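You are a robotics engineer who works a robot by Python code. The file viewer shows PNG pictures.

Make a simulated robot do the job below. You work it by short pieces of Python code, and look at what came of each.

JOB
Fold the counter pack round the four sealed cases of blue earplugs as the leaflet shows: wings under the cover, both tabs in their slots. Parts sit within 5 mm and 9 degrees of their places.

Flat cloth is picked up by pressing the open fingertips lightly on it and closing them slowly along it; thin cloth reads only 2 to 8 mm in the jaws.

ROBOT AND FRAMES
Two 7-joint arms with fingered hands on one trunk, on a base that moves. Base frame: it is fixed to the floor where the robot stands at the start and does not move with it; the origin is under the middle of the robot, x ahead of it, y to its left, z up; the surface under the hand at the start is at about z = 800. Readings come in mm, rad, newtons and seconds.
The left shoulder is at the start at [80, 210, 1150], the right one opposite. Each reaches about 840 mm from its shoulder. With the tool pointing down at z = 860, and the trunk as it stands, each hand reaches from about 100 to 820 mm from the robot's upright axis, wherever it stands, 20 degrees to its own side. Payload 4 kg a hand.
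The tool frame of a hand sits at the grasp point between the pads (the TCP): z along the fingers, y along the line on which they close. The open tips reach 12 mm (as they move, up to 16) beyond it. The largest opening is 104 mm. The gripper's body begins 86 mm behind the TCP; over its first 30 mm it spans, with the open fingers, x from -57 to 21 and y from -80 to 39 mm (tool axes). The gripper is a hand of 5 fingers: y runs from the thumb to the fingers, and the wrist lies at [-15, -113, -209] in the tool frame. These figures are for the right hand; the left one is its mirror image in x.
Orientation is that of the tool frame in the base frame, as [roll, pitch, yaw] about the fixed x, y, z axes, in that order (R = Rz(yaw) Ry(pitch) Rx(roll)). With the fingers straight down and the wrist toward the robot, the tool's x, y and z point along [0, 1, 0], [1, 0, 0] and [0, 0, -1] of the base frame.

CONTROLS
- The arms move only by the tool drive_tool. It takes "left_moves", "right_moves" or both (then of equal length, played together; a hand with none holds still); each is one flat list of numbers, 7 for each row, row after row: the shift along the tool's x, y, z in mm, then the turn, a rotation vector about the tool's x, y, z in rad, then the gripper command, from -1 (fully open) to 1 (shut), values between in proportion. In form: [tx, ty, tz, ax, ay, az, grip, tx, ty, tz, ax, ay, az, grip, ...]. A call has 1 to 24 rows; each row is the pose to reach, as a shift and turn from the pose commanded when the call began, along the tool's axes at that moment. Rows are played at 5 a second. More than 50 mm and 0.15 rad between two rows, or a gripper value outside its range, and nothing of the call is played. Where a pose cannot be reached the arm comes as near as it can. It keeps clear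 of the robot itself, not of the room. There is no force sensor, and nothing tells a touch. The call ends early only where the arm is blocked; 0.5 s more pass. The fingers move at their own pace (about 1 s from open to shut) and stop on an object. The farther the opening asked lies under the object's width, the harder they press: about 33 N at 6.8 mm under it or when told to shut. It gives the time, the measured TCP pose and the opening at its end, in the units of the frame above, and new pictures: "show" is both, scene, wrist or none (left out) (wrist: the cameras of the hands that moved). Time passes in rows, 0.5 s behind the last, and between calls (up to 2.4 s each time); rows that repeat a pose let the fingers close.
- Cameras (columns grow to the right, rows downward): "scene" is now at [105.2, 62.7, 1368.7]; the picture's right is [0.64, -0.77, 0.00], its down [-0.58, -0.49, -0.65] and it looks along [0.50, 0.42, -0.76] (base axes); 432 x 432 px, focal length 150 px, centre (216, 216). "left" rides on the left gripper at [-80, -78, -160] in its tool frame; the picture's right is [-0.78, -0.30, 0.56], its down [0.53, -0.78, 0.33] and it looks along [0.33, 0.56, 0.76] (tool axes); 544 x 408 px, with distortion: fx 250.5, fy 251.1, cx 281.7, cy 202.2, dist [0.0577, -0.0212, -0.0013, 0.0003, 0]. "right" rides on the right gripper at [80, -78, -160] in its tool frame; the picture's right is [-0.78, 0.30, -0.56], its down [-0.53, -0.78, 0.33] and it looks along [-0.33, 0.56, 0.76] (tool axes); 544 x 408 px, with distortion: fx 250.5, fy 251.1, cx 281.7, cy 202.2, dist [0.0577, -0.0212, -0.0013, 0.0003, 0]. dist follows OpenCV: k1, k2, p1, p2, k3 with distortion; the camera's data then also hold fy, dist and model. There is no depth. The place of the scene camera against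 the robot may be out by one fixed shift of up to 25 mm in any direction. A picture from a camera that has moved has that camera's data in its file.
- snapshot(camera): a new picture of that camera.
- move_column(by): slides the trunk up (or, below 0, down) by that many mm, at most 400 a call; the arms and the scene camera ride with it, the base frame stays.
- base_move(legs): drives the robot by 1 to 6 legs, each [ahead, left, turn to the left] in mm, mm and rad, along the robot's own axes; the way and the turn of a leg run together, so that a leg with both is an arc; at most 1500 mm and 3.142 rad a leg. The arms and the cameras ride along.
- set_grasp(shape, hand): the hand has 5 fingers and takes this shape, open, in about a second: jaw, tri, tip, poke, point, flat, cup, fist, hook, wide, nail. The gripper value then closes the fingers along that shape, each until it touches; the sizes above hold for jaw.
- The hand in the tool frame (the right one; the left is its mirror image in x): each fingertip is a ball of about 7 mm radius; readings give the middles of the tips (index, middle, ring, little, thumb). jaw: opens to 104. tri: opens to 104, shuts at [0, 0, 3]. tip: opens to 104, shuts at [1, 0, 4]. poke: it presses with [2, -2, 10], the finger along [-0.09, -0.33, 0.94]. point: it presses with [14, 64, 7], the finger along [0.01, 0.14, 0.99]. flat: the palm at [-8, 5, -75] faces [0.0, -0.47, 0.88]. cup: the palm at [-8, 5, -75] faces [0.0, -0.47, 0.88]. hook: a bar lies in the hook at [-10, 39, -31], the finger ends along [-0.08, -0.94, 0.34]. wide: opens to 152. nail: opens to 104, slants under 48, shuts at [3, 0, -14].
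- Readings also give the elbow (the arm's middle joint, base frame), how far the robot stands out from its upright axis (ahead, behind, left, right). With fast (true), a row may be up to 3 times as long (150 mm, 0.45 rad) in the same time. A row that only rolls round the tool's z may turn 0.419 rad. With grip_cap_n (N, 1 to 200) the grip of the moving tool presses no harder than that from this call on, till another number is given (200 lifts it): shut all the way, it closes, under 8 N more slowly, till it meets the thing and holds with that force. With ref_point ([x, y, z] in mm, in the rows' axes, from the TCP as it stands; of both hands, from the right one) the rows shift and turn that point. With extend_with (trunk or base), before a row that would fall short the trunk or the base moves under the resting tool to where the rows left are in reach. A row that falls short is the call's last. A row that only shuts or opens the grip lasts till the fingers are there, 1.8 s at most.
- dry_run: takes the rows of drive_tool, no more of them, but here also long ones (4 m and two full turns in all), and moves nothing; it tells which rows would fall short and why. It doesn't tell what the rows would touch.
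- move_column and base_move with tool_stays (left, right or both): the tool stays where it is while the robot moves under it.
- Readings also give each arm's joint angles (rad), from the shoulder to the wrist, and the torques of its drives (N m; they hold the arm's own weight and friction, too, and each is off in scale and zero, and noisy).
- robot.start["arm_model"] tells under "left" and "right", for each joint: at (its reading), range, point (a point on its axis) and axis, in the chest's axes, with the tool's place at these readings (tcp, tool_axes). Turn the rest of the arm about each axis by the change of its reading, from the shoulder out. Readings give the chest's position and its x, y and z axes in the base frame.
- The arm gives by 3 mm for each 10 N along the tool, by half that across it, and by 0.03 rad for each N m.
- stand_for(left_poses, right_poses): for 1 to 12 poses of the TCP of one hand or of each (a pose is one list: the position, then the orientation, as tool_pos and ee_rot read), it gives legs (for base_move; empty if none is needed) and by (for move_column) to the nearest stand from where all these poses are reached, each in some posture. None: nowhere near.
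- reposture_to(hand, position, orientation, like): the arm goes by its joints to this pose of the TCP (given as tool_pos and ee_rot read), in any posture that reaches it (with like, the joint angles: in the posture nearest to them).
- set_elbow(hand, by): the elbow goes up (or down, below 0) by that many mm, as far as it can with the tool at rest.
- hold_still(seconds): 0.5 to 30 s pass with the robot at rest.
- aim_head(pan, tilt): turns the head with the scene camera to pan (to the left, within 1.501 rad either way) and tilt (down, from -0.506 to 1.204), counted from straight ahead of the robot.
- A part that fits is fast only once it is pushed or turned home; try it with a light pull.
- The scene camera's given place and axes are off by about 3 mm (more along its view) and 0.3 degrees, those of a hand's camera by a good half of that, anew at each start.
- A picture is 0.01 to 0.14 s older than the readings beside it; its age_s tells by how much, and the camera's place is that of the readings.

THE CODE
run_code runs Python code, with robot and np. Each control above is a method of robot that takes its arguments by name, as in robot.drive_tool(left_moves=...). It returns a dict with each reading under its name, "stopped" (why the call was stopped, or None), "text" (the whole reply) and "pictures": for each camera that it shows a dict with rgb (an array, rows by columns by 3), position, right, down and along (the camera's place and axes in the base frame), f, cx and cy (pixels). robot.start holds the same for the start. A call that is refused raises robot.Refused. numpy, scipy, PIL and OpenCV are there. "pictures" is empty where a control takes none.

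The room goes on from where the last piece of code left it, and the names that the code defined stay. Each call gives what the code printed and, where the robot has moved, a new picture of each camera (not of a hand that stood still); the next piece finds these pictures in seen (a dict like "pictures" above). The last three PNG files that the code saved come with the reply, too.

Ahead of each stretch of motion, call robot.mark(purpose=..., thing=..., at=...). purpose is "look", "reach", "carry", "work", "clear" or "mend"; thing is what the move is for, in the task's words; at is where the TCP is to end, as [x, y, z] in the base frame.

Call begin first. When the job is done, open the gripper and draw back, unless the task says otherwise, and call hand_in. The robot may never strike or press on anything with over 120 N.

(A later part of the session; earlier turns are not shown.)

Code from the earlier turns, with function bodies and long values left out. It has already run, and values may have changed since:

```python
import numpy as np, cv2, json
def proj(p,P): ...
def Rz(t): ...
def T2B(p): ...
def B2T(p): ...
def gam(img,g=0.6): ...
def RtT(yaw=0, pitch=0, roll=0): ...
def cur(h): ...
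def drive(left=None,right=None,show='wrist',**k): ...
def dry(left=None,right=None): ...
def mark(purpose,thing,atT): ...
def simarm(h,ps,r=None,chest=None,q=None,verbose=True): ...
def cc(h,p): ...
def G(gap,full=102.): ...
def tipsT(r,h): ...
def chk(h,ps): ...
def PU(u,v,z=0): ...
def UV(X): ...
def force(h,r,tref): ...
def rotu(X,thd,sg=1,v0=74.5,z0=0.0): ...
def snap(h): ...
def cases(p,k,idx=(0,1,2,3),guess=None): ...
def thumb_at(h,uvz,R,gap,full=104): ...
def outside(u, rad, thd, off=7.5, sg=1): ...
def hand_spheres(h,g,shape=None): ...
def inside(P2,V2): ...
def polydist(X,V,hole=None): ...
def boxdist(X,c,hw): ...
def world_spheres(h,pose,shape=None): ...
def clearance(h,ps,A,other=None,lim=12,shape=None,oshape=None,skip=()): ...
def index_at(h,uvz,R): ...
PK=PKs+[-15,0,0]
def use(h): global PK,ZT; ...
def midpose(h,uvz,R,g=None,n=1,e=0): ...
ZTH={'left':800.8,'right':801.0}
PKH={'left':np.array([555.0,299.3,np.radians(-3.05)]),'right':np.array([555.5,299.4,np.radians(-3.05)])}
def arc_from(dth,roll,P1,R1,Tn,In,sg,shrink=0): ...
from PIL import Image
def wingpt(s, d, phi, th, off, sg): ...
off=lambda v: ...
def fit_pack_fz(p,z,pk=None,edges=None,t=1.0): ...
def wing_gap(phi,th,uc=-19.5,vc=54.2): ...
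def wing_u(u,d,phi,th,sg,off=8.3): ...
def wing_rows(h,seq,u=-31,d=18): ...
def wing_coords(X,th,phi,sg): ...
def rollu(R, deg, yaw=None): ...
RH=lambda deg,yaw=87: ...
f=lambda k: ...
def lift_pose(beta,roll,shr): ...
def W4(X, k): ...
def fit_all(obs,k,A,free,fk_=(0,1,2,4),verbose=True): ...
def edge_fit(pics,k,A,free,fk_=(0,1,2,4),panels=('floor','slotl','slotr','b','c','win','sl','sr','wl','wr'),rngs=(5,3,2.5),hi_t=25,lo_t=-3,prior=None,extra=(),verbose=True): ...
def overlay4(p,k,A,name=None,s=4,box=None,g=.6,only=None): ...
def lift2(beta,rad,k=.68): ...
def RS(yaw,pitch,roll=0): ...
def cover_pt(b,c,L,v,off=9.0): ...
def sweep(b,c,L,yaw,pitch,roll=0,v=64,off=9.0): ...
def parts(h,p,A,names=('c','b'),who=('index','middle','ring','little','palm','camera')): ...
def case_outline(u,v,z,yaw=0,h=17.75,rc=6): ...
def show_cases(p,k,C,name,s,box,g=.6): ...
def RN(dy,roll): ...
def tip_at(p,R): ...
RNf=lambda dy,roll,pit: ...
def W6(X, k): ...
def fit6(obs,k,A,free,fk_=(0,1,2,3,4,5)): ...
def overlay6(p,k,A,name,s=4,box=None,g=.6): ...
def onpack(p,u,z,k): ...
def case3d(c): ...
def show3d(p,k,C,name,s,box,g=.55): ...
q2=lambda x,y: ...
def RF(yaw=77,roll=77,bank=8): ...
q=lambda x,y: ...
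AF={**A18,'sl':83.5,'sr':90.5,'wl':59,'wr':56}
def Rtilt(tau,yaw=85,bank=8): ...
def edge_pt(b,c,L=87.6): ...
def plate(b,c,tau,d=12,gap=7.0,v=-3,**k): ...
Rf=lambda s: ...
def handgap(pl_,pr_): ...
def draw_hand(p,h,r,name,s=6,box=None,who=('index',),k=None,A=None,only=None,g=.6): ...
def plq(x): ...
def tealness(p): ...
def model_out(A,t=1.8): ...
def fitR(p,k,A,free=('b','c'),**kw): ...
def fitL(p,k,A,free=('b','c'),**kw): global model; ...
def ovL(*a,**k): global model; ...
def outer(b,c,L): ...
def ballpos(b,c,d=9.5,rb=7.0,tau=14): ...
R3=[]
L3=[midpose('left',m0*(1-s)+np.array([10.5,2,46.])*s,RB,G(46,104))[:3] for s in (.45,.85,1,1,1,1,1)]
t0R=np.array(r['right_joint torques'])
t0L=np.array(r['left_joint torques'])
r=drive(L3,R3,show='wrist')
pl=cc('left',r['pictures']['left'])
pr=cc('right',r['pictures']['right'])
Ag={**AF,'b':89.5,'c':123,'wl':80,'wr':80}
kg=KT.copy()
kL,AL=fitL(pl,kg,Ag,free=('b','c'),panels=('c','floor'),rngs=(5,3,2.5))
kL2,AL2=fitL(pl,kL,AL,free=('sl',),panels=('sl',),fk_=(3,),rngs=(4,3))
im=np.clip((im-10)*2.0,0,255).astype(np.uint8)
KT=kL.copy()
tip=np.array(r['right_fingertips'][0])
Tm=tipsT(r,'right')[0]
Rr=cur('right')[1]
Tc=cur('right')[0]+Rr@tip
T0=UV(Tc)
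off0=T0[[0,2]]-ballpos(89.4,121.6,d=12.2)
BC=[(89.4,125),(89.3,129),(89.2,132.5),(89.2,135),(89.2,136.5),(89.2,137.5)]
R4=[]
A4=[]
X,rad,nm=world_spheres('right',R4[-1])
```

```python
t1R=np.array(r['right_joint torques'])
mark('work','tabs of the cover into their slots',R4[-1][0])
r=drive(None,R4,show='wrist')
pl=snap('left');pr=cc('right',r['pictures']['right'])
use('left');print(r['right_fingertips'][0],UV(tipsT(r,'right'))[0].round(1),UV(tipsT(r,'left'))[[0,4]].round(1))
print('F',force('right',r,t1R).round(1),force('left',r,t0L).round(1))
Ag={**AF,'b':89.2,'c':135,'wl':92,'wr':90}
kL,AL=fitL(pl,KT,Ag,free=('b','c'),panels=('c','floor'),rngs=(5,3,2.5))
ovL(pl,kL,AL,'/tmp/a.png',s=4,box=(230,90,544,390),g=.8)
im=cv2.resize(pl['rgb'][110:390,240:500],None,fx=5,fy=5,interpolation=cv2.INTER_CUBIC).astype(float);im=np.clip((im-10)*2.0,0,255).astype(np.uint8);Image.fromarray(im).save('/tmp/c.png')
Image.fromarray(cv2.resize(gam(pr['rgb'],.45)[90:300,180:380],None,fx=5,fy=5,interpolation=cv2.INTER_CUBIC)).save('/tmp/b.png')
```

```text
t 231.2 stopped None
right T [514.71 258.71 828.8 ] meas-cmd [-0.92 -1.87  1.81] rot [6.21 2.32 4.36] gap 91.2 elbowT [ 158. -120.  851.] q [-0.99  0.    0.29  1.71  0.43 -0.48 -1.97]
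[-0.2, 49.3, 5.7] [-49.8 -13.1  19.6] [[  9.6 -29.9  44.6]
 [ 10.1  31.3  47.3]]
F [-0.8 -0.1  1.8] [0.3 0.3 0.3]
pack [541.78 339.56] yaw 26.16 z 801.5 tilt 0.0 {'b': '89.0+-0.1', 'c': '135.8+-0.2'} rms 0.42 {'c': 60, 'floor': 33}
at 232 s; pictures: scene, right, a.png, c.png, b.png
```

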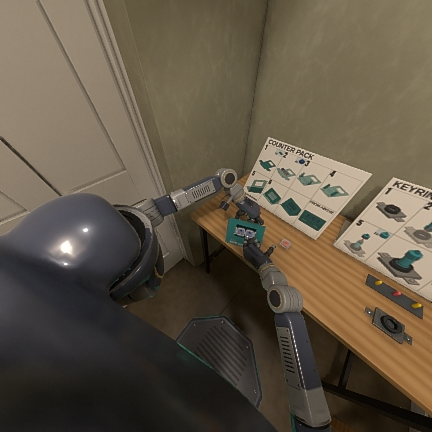

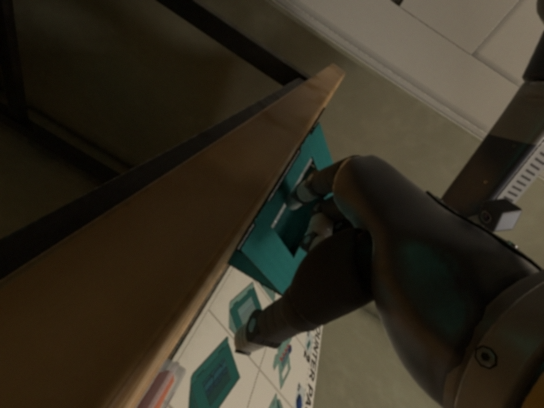

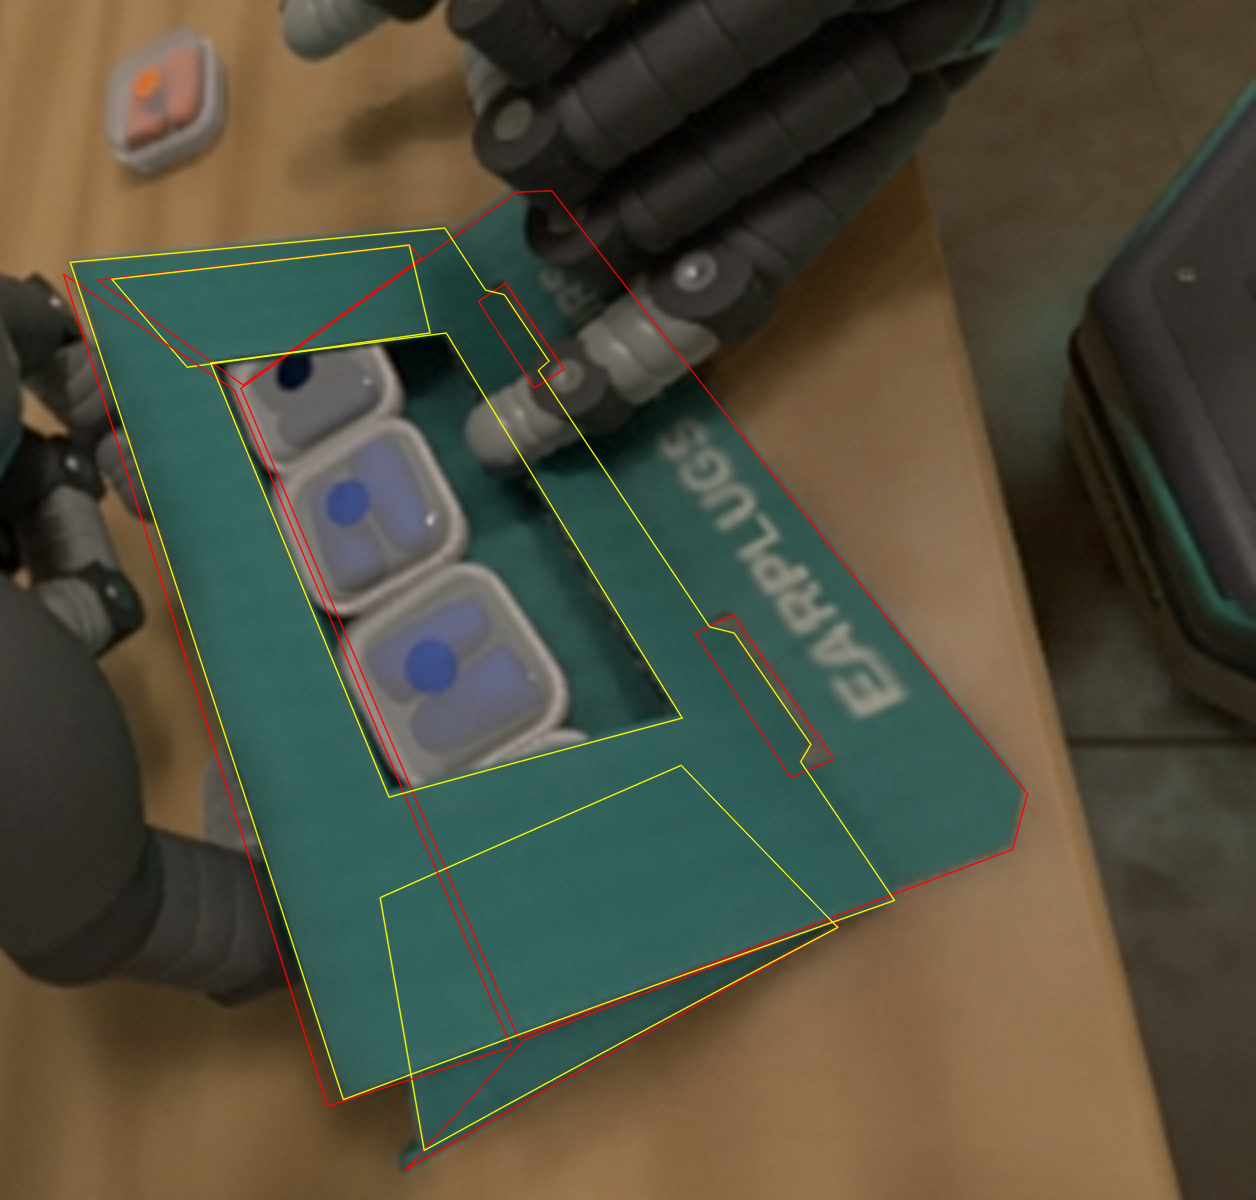

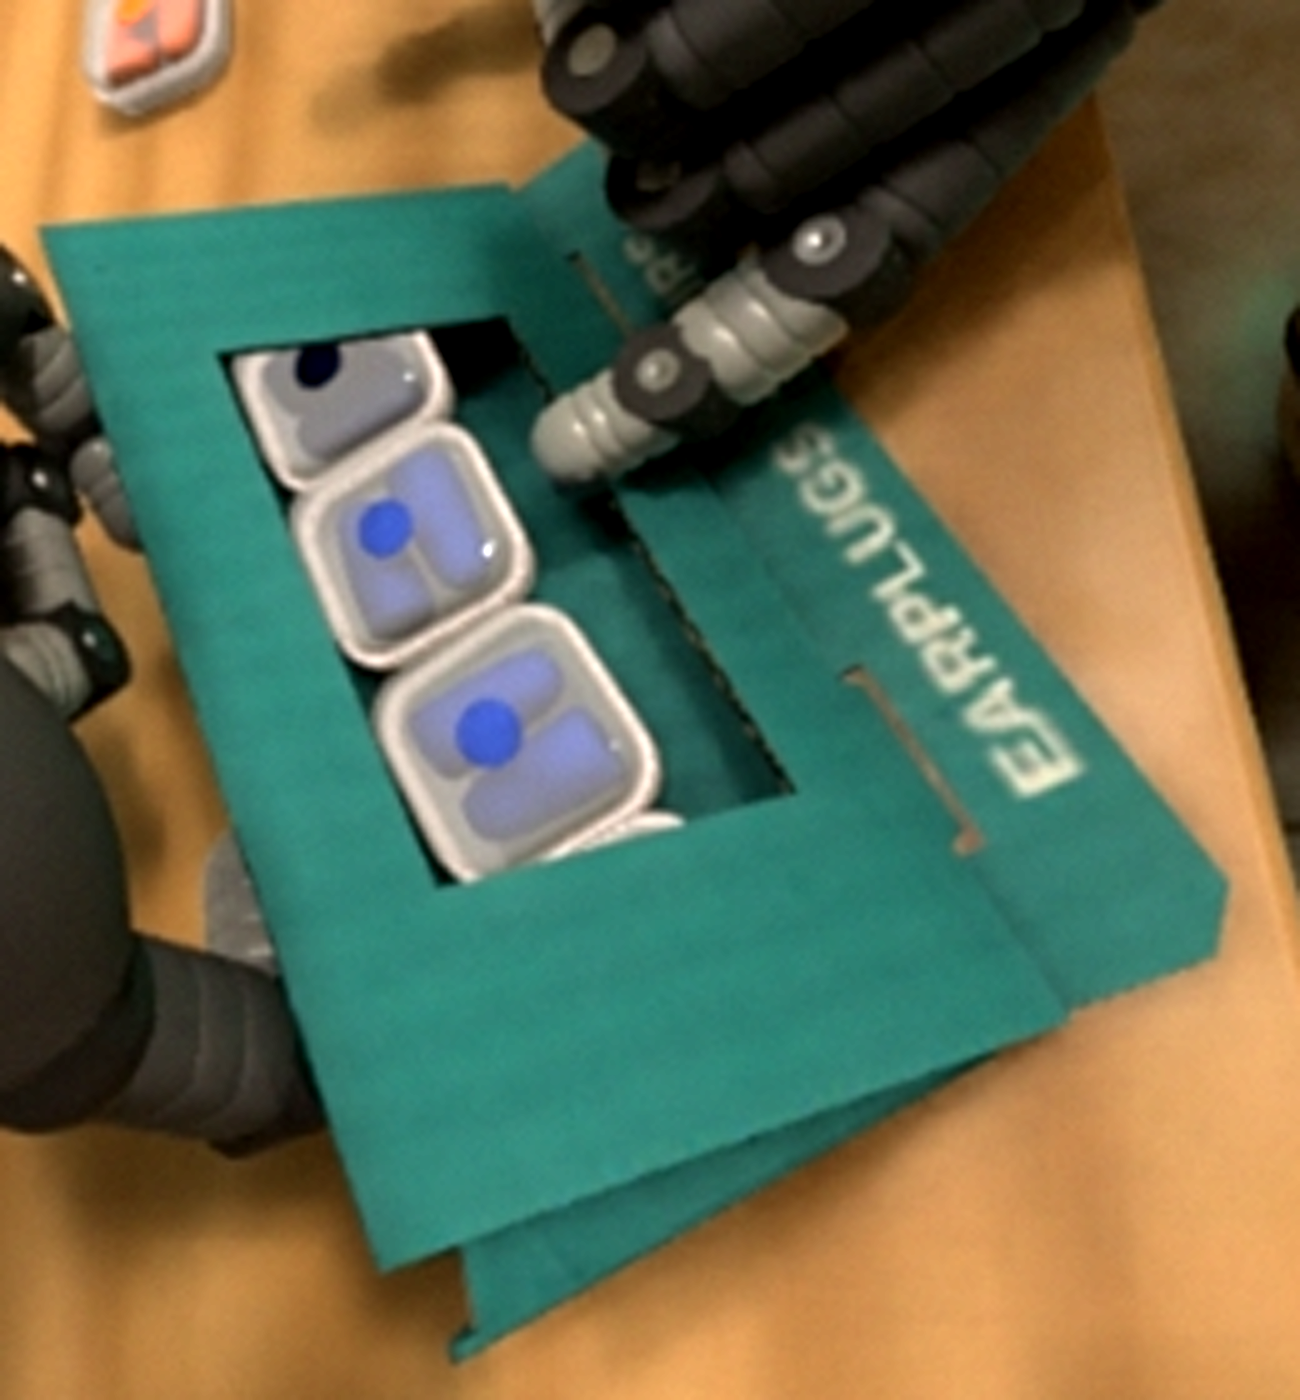

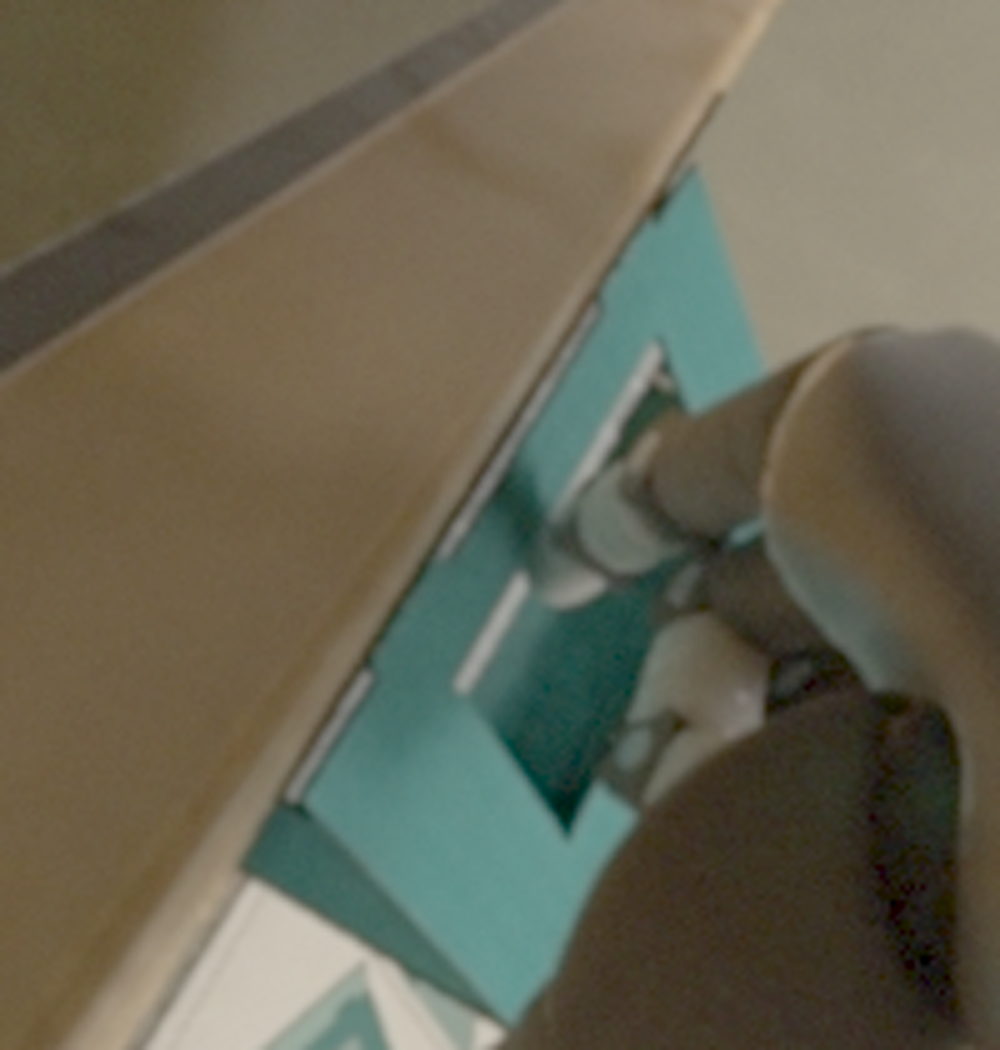

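```python
use('right')
P0,Rr,g=cur('right');dv=lambda u,v,z:Rz(PK[2])@np.array([u,v,z],float)
R5=[(P0+dv(-1.2,0,2.5),Rr,g),(P0+dv(-3,0,6),Rr,g),(P0+dv(-5,0,9.5),Rr,g)]
mark('clear','cover of the counter pack',R5[-1][0])
r=drive(None,R5,show='wrist')
pl=snap('left');pr=cc('right',r['pictures']['right'])
use('left');print(r['right_fingertips'][0],UV(tipsT(r,'right'))[0].round(1))
kL,AL=fitL(pl,kL,AL,free=('b','c'),panels=('c','floor'),rngs=(7,5,3,2.5))
im=cv2.resize(pl['rgb'][110:390,240:500],None,fx=5,fy=5,interpolation=cv2.INTER_CUBIC).astype(float);im=np.clip((im-10)*2.0,0,255).astype(np.uint8);Image.fromarray(im).save('/tmp/c.png')
Image.fromarray(cv2.resize(gam(pr['rgb'],.45)[90:300,180:380],None,fx=5,fy=5,interpolation=cv2.INTER_CUBIC)).save('/tmp/b.png')
```

```text
t 233.6 stopped None
right T [509.79 256.06 836.4 ] meas-cmd [-1.36 -2.31 -0.09] rot [1.35 0.03 6.11] gap 99.2 elbowT [ 161. -120.  850.] q [-0.99 -0.01  0.29  1.75  0.38 -0.51 -1.92]
[-0.3, 57.3, 1.8] [-58.4  -5.   26.9]
pack [540.97 339.58] yaw 26.04 z 801.5 tilt 0.0 {'b': '88.9+-0.1', 'c': '136.0+-0.2'} rms 0.46 {'c': 63, 'floor': 36}
at 234 s; pictures: scene, right, c.png, b.png
```

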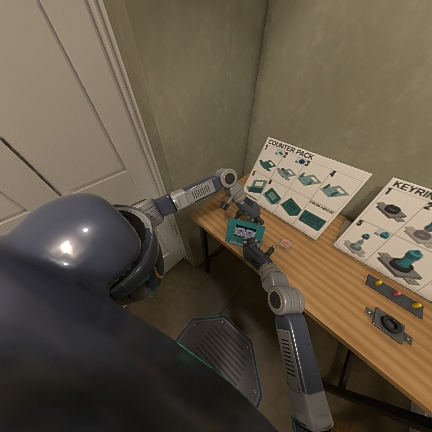

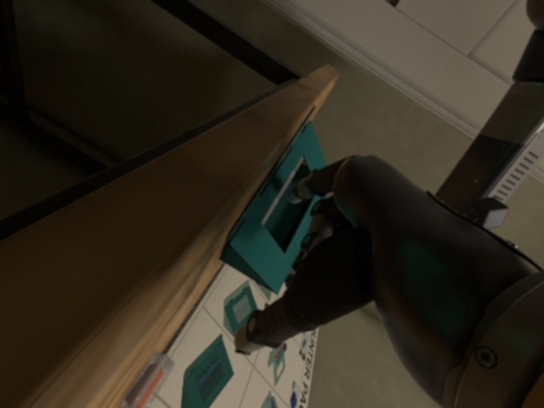

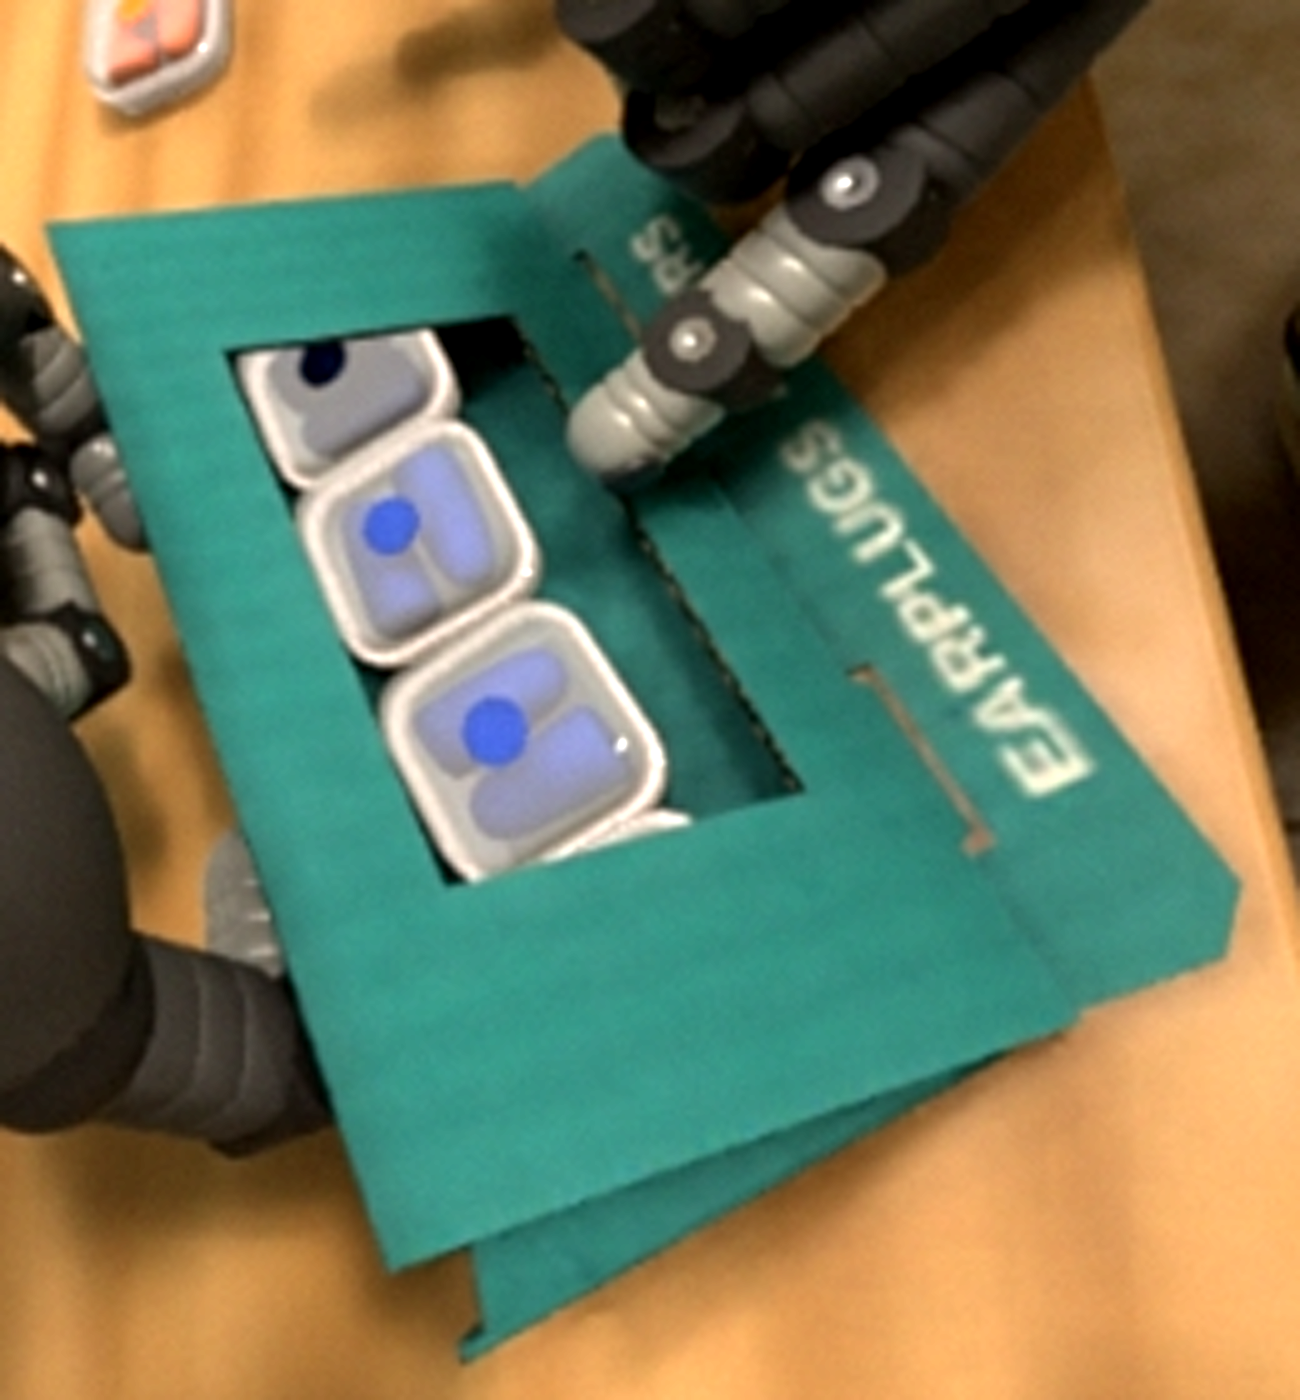

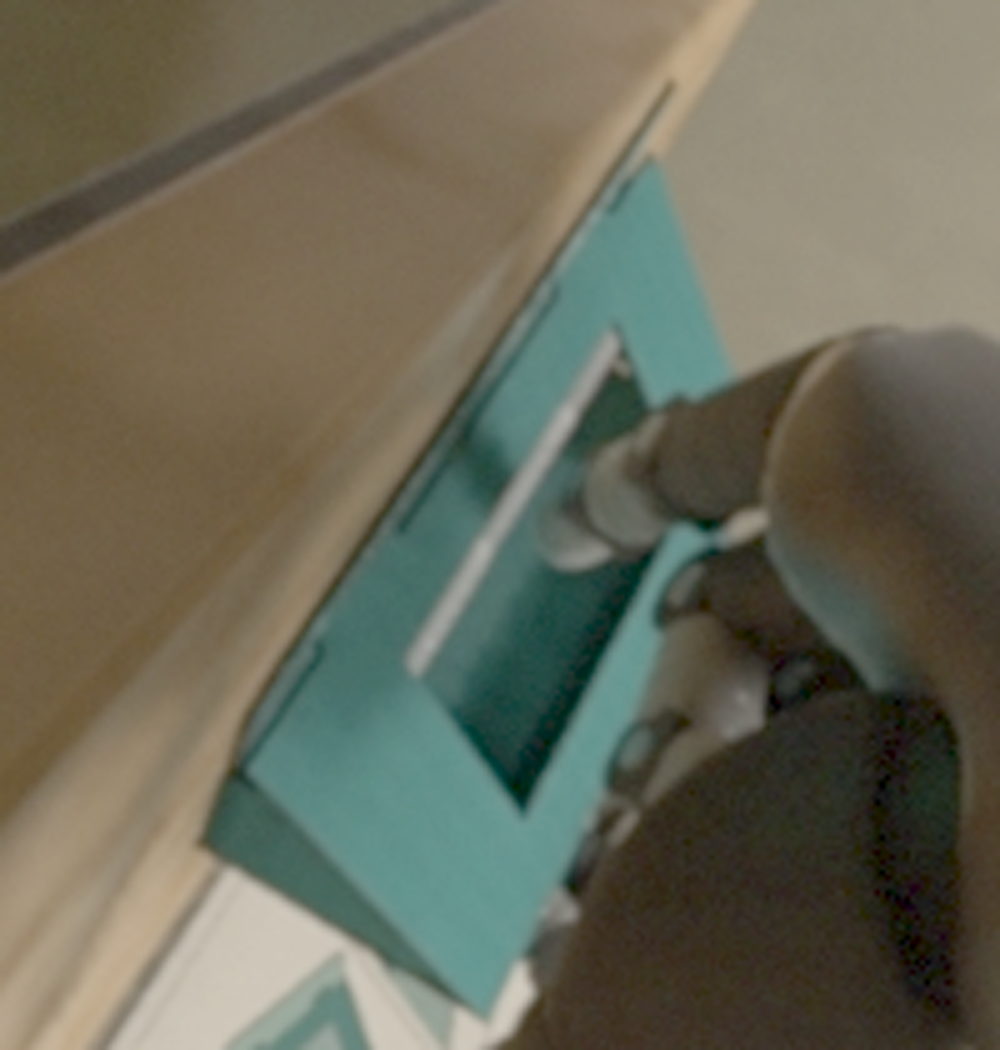

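```python
KT=kL.copy();AF.update(b=AL['b'],c=AL['c'],wl=92,wr=90);PKH['left']=KT[:3].copy();use('left')
def side_outer(s,t,sg=1):
    X=np.array([(-54,74.5,-t),(-53.9,81,-t),(-0.85,132.3,-t),(-0.9,74.5,-t)],float);return rotu(X,s)*[1,sg,1]
im=cv2.resize(gam(pl['rgb'],.6),None,fx=10,fy=10,interpolation=cv2.INTER_CUBIC)
for s,col in ((90,(0,255,0)),(85,(255,255,0)),(80,(255,0,0))):
    X=side_outer(s,1.5);Xs=np.concatenate([np.linspace(a,b,8) for a,b in zip(X,np.roll(X,-1,0))]);u=(proj(pl,W4(Xs,KT))+.5)*10-.5
    cv2.polylines(im,[np.round(u*16).astype(np.int32)],False,col,1,cv2.LINE_AA,4)
Image.fromarray(im[3000:3950,3100:4650]).save('/tmp/a.png')
kR,AR=fitR(pr,KT,AF,free=(),panels=('c','floor','win'),fk_=(0,1,2,3),rngs=(4,3,2.5))
im=cv2.resize(gam(pr['rgb'],.45),None,fx=12,fy=12,interpolation=cv2.INTER_CUBIC)
for s,col in ((100,(255,0,255)),(90,(0,255,0)),(80,(255,0,0))):
    X=side_outer(s,1.5,-1);Xs=np.concatenate([np.linspace(a,b,8) for a,b in zip(X,np.roll(X,-1,0))]);u=(proj(pr,W4(Xs,kR))+.5)*12-.5
    cv2.polylines(im,[np.round(u*16).astype(np.int32)],False,col,1,cv2.LINE_AA,4)
Image.fromarray(im[220*12:305*12,210*12:300*12]).save('/tmp/b.png')
print(UV(B2T(pl['position'])),UV(B2T(pr['position'])))
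```

```text
pack [541.19 339.91] yaw 26.69 z 801.2 tilt 0.0 {} rms 0.36 {'c': 37, 'floor': 47, 'win': 12}
[-68.68  78.21 193.92] [-243.41 -127.04   11.34]
at 234 s; pictures: a.png, b.png
```

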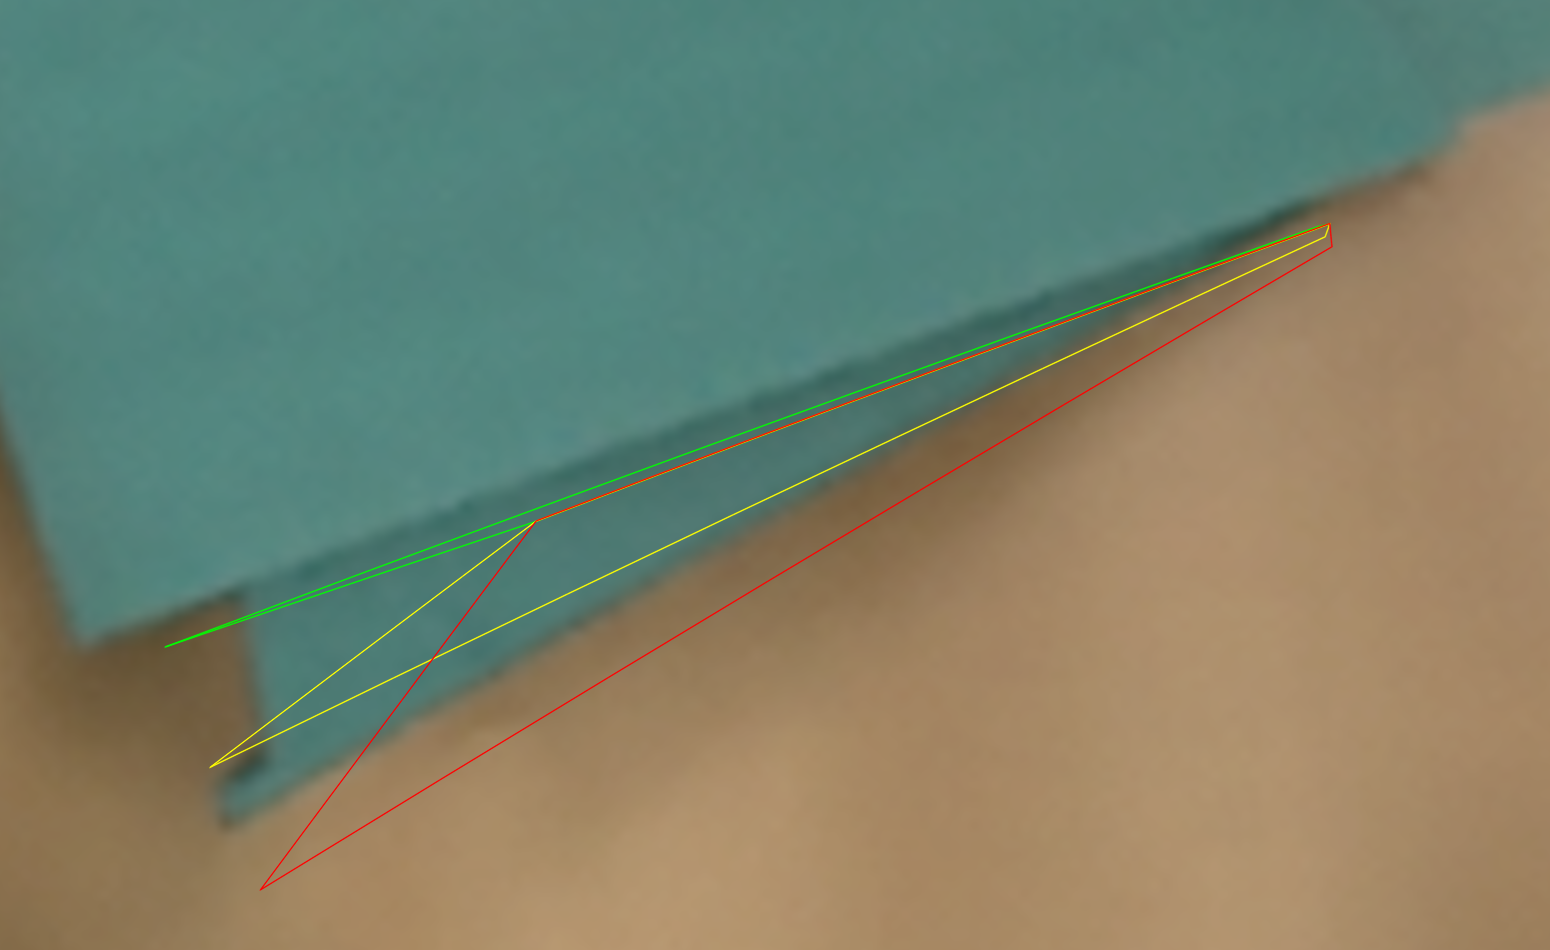

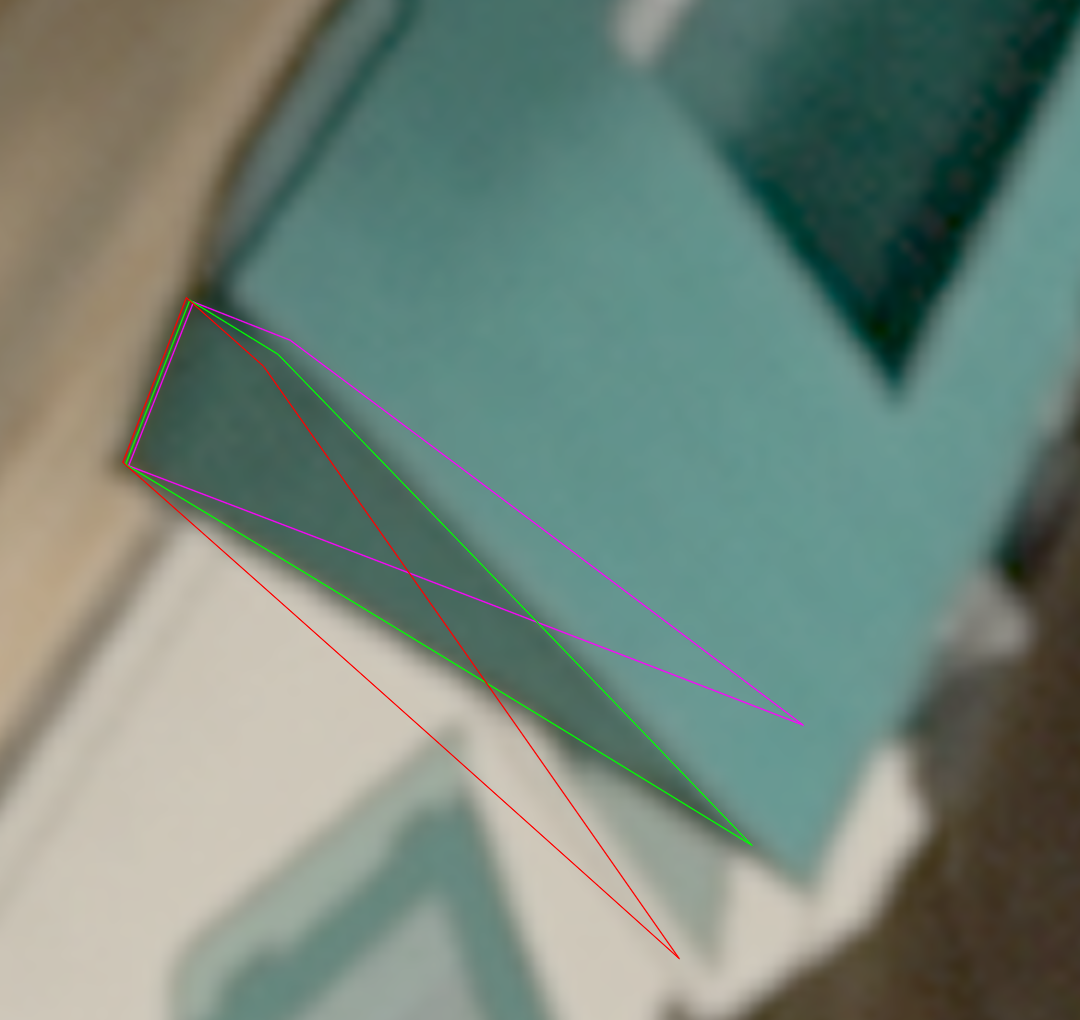

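```python
AF.update(sl=81.3,sr=90)
use('left');BT=np.array([-2,51.5,-24.])
def barpose(uvz,yaw,g=None): 
    R=Rz(PK[2]+np.radians(yaw))@RtT(-90,0);return (PU(*uvz)-R@BT,R,G(46,104) if g is None else g)
print(UV(cur('left')[0]+cur('left')[1]@BT))
W=[((15,-38,55),0),((20,-8,54),2),((22,30,52),8),((21,66,49),16),((15,93,46),24),((3,104,44),31),((-9,101,43),35),((-14,93,43),35),((-14,87,43),35),((-14,83.5,43),35),((-14,82.5,43),35)]
L6=[barpose(*w) for w in W]
tip=np.array(r['right_fingertips'][0]);Tm=tipsT(r,'right')[0];Rr=cur('right')[1];Tc=cur('right')[0]+Rr@tip
PKH['right']=KT[:3]-np.r_[(Tm-Tc)[:2],0];ZTH['right']=801.4;use('right');T0=UV(Tc);print('tip',T0,Tm-Tc)
R6=[tip_at(p,Rr) for p in [T0]*3+[(-55,T0[1],25.5),(-52.5,T0[1],22.5),(-52,T0[1],19)]+[(-52,T0[1],17.3)]*5]
chk('left',L6);chk('right',R6)
use('left');clearance('left',L6,AF,other=R6)
o=simarm('left',L6,verbose=False)
for x in o: print(x[0],'%.1f'%x[1],x[2].round(),x[3].round())
dry(L6,R6)
```

```text
[  8.71 -50.07  55.3 ]
tip [-57.73  -5.02  26.93] [-1.68 -2.41 -0.02]
left 11 rows, max step 37.9 mm 0.140 rad
right 11 rows, max step 3.9 mm 0.000 rad
left 0 b/index 4, c/index 4
left 1 sl/thumb 11, b/index 9, c/index 9
left 2 b/index 11, c/index 11
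left 3 sl/index 10, b/index 9, c/index 9
left 4 sl/index 8, wl/index 11, b/index 11, c/index 11
left 5 sl/index 10, wl/index 12
left 6 sl/index 9, wl/index 9
left 7 sl/index 3, wl/index 3, c/index 8
left 8 sl/index -3, wl/index -3, b/index 10, c/index 2
left 9 sl/index -7, wl/index -6, b/index 8, c/index -1
left 10 sl/index -8, wl/index -7, b/index 8, c/index -2
[ 1.    1.04 -1.34  1.42  1.52 -1.29 -0.93] 0.0 [229. 550. 994.] [ 514.  468. 1042.]
[ 1.08  1.03 -1.34  1.43  1.53 -1.31 -0.97] 0.0 [210. 556. 992.] [ 500.  495. 1041.]
[ 1.21  1.01 -1.35  1.49  1.5  -1.31 -0.94] 0.0 [176. 560. 986.] [ 469.  522. 1039.]
[ 1.35  0.97 -1.38  1.57  1.45 -1.3  -0.87] 0.0 [139. 558. 977.] [ 433.  542. 1036.]
[ 1.49  0.93 -1.41  1.66  1.38 -1.27 -0.77] 0.0 [105. 550. 968.] [ 398.  549. 1033.]
[ 1.61  0.88 -1.46  1.77  1.29 -1.25 -0.65] 0.0 [ 77. 538. 957.] [ 369.  538. 1031.]
[ 1.68  0.85 -1.52  1.85  1.21 -1.24 -0.56] 0.0 [ 63. 527. 950.] [ 352.  521. 1030.]
[ 1.69  0.84 -1.53  1.88  1.19 -1.24 -0.53] 0.0 [ 63. 525. 948.] [ 351.  512. 1030.]
[ 1.67  0.83 -1.53  1.89  1.17 -1.24 -0.51] 0.0 [ 66. 525. 947.] [ 354.  506. 1030.]
[ 1.66  0.83 -1.54  1.89  1.16 -1.23 -0.5 ] 0.0 [ 68. 525. 946.] [ 356.  503. 1030.]
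[ 1.66  0.83 -1.54  1.89  1.16 -1.23 -0.49] 0.0 [ 68. 525. 946.] [ 356.  502. 1030.]
every row is in reach
left fingertips at the last pose, as now bent (base frame): [[326.0, 541.0, 834.0], [295.0, 557.0, 868.0], [295.0, 574.0, 877.0], [297.0, 586.0, 883.0], [267.0, 553.0, 836.0]]
right fingertips at the last pose, as now bent (base frame): [[380.0, 449.0, 819.0], [381.0, 375.0, 849.0], [378.0, 373.0, 867.0], [375.0, 371.0, 879.0], [452.0, 357.0, 835.0]]
at 234 s; pictures: scene
```

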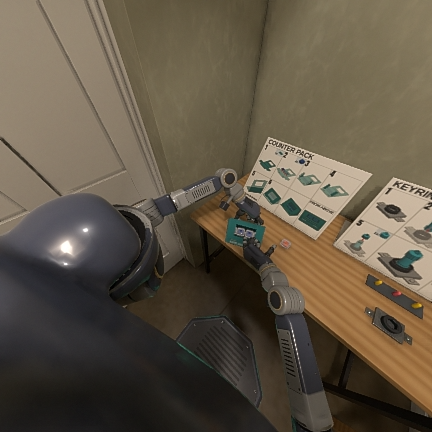

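```python
ps_=robot.snapshot(camera='scene')['pictures']['scene']
s=4;im=cv2.resize(gam(ps_['rgb'],.7),None,fx=s,fy=s,interpolation=cv2.INTER_CUBIC)
for a in (0,75,150,225,300):
    for z in (900,975,1050):
        for b,col in ((655,(255,0,0)),(595,(0,0,255))):
            u=(proj(ps_,T2B(np.array([a,b,z],float))[None])[0]+.5)*s;cv2.circle(im,(int(u[0]),int(u[1])),3,col,-1)
            if b==655: cv2.putText(im,'%d,%d'%(a,z),(int(u[0])+4,int(u[1])),0,.4,col,1)
Image.fromarray(im[200:1300,0:1200]).save('/tmp/a.png')
```

```text
at 234 s; pictures: a.png
```

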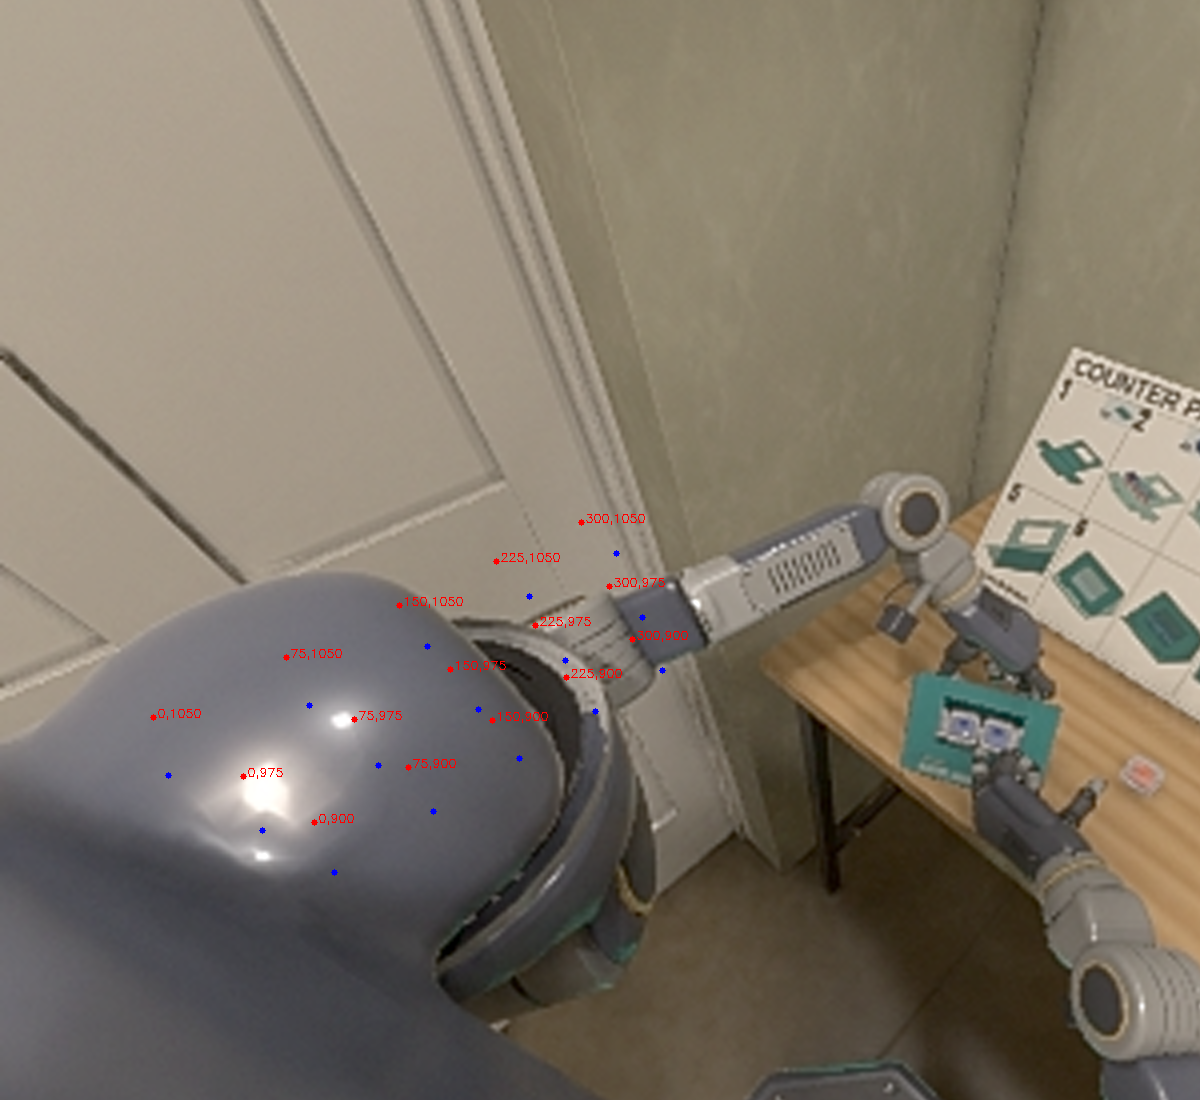

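```python
mark('work','left side and wing of the counter pack',L6[-1][0])
r=drive(L6,R6,show='wrist')
pl=cc('left',r['pictures']['left']);pr=cc('right',r['pictures']['right'])
use('left');print(r['right_fingertips'][0],UV(tipsT(r,'right'))[0].round(1),UV(tipsT(r,'left'))[[0,4]].round(1))
kL,AL=fitL(pl,KT,AF,free=('b','c'),panels=('c','floor'),rngs=(7,5,3,2.5))
def sides_ov(p,k,name,sg=1,angs=(100,90,80),s=8,t=.4,pad=25,g=.6):
    im=cv2.resize(gam(p['rgb'],g),None,fx=s,fy=s,interpolation=cv2.INTER_CUBIC)
    for a,col in zip(angs,((255,0,255),(0,255,0),(255,0,0))):
        X=side_outer(a,t,sg);Xs=np.concatenate([np.linspace(a_,b_,8) for a_,b_ in zip(X,np.roll(X,-1,0))]);u=(proj(p,W4(Xs,k))+.5)*s-.5
        cv2.polylines(im,[np.round(u*16).astype(np.int32)],False,col,1,cv2.LINE_AA,4)
    lo=np.maximum(u.min(0)-pad*s,0).astype(int);hi=(u.max(0)+pad*s).astype(int)
    raw=cv2.resize(gam(p['rgb'],g),None,fx=s,fy=s,interpolation=cv2.INTER_CUBIC)
    Image.fromarray(np.hstack([raw[lo[1]:hi[1],lo[0]:hi[0]],im[lo[1]:hi[1],lo[0]:hi[0]]])).save(name)
sides_ov(pl,kL,'/tmp/a.png',s=6)
```

```text
t 236.2 stopped None
left T [446.95 433.59 820.1 ] meas-cmd [-1.13 -0.65 -0.3 ] rot [-5.15  1.02  3.99] gap 45.2 elbowT [ 67. 527. 949.] q [ 1.67  0.82 -1.55  1.9   1.15 -1.23 -0.49]
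right T [516.44 259.53 828.2 ] meas-cmd [ 0.14 -1.36  1.34] rot [8.14 2.9  4.1 ] gap 98.6 elbowT [ 159. -122.  847.] q [-0.98  0.01  0.29  1.7   0.43 -0.47 -1.97]
[-0.3, 57.3, 1.8] [-50.1  -4.8  19.1] [[-26.6 100.6  33.2]
 [-62.1 150.6  34.2]]
pack [539.86 339.83] yaw 26.12 z 801.5 tilt 0.0 {'b': '91.6+-0.1', 'c': '137.2+-0.3'} rms 0.44 {'c': 53, 'floor': 45}
at 236 s; pictures: scene, right, left, a.png
```

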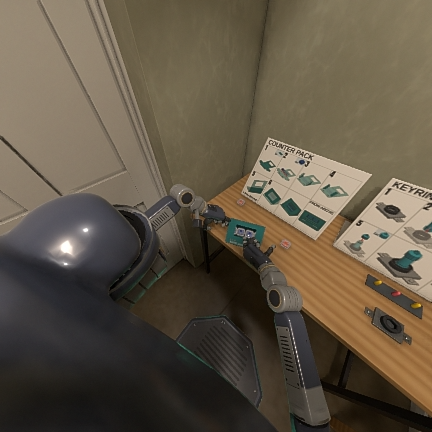

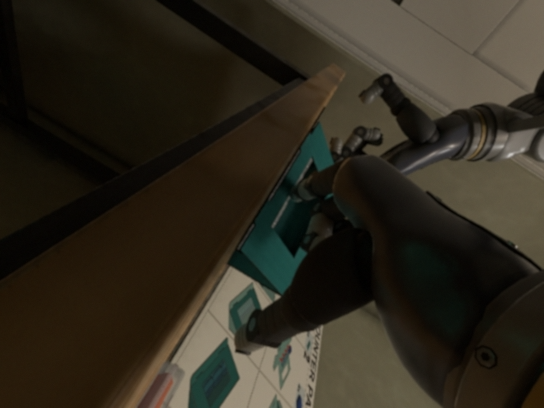

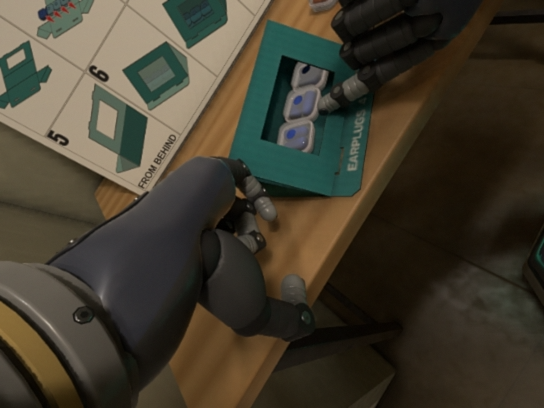

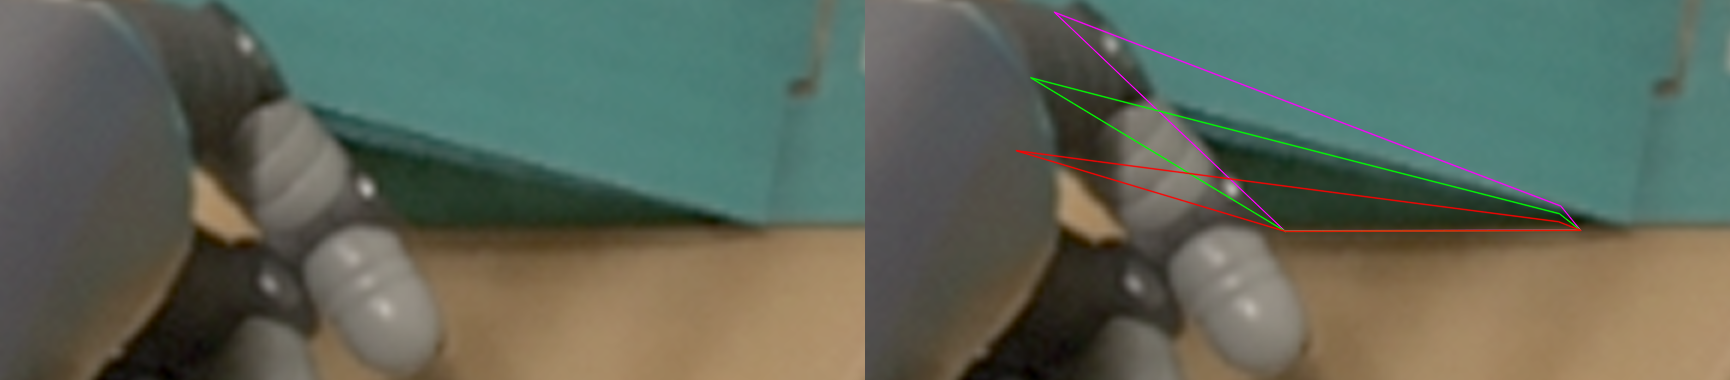

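```python
kL,_=fitL(pl,KT,AF,free=(),panels=('c','floor'),fk_=(0,1,2,3),rngs=(5,3,2.5))
def side_zoom(p,k,name,angs=(94,90,86),s=14,sg=1,t=.4,g=.6,pad=6):
    raw=cv2.resize(gam(p['rgb'],g),None,fx=s,fy=s,interpolation=cv2.INTER_CUBIC);im=raw.copy();U=[]
    def line(X,col,closed=True):
        Xs=np.concatenate([np.linspace(a_,b_,8) for a_,b_ in zip(X,np.roll(X,-1,0))]);u=(proj(p,W4(Xs,k))+.5)*s-.5
        cv2.polylines(im,[np.round(u*16).astype(np.int32)],False,col,1,cv2.LINE_AA,4);return u
    for a,col in zip(angs,((255,0,255),(0,255,0),(255,0,0))): U.append(line(side_outer(a,t,sg),col))
    line(model_out(AF)['c'],(255,255,0))
    U=np.vstack(U);lo=np.maximum(U.min(0)-pad*s,0).astype(int);hi=(U.max(0)+pad*s).astype(int)
    Image.fromarray(np.vstack([raw[lo[1]:hi[1],lo[0]:hi[0]],im[lo[1]:hi[1],lo[0]:hi[0]]])).save(name)
side_zoom(pl,kL,'/tmp/a.png')
Image.fromarray(cv2.resize(gam(pr['rgb'],.45)[100:200,300:400],None,fx=9,fy=9,interpolation=cv2.INTER_CUBIC)).save('/tmp/b.png')
print(cases(pl,kL[:4],[1,2,3]))
```

```text
pack [541.59 338.78] yaw 25.83 z 798.2 tilt 0.0 {} rms 0.29 {'c': 56, 'floor': 46}
cases {1: array([-17. ,  16.9]), 2: array([-15.9, -21.4]), 3: array([-17.4, -57.8])}
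{1: array([-17. ,  16.9]), 2: array([-15.9, -21.4]), 3: array([-17.4, -57.8])}
at 236 s; pictures: a.png, b.png
```

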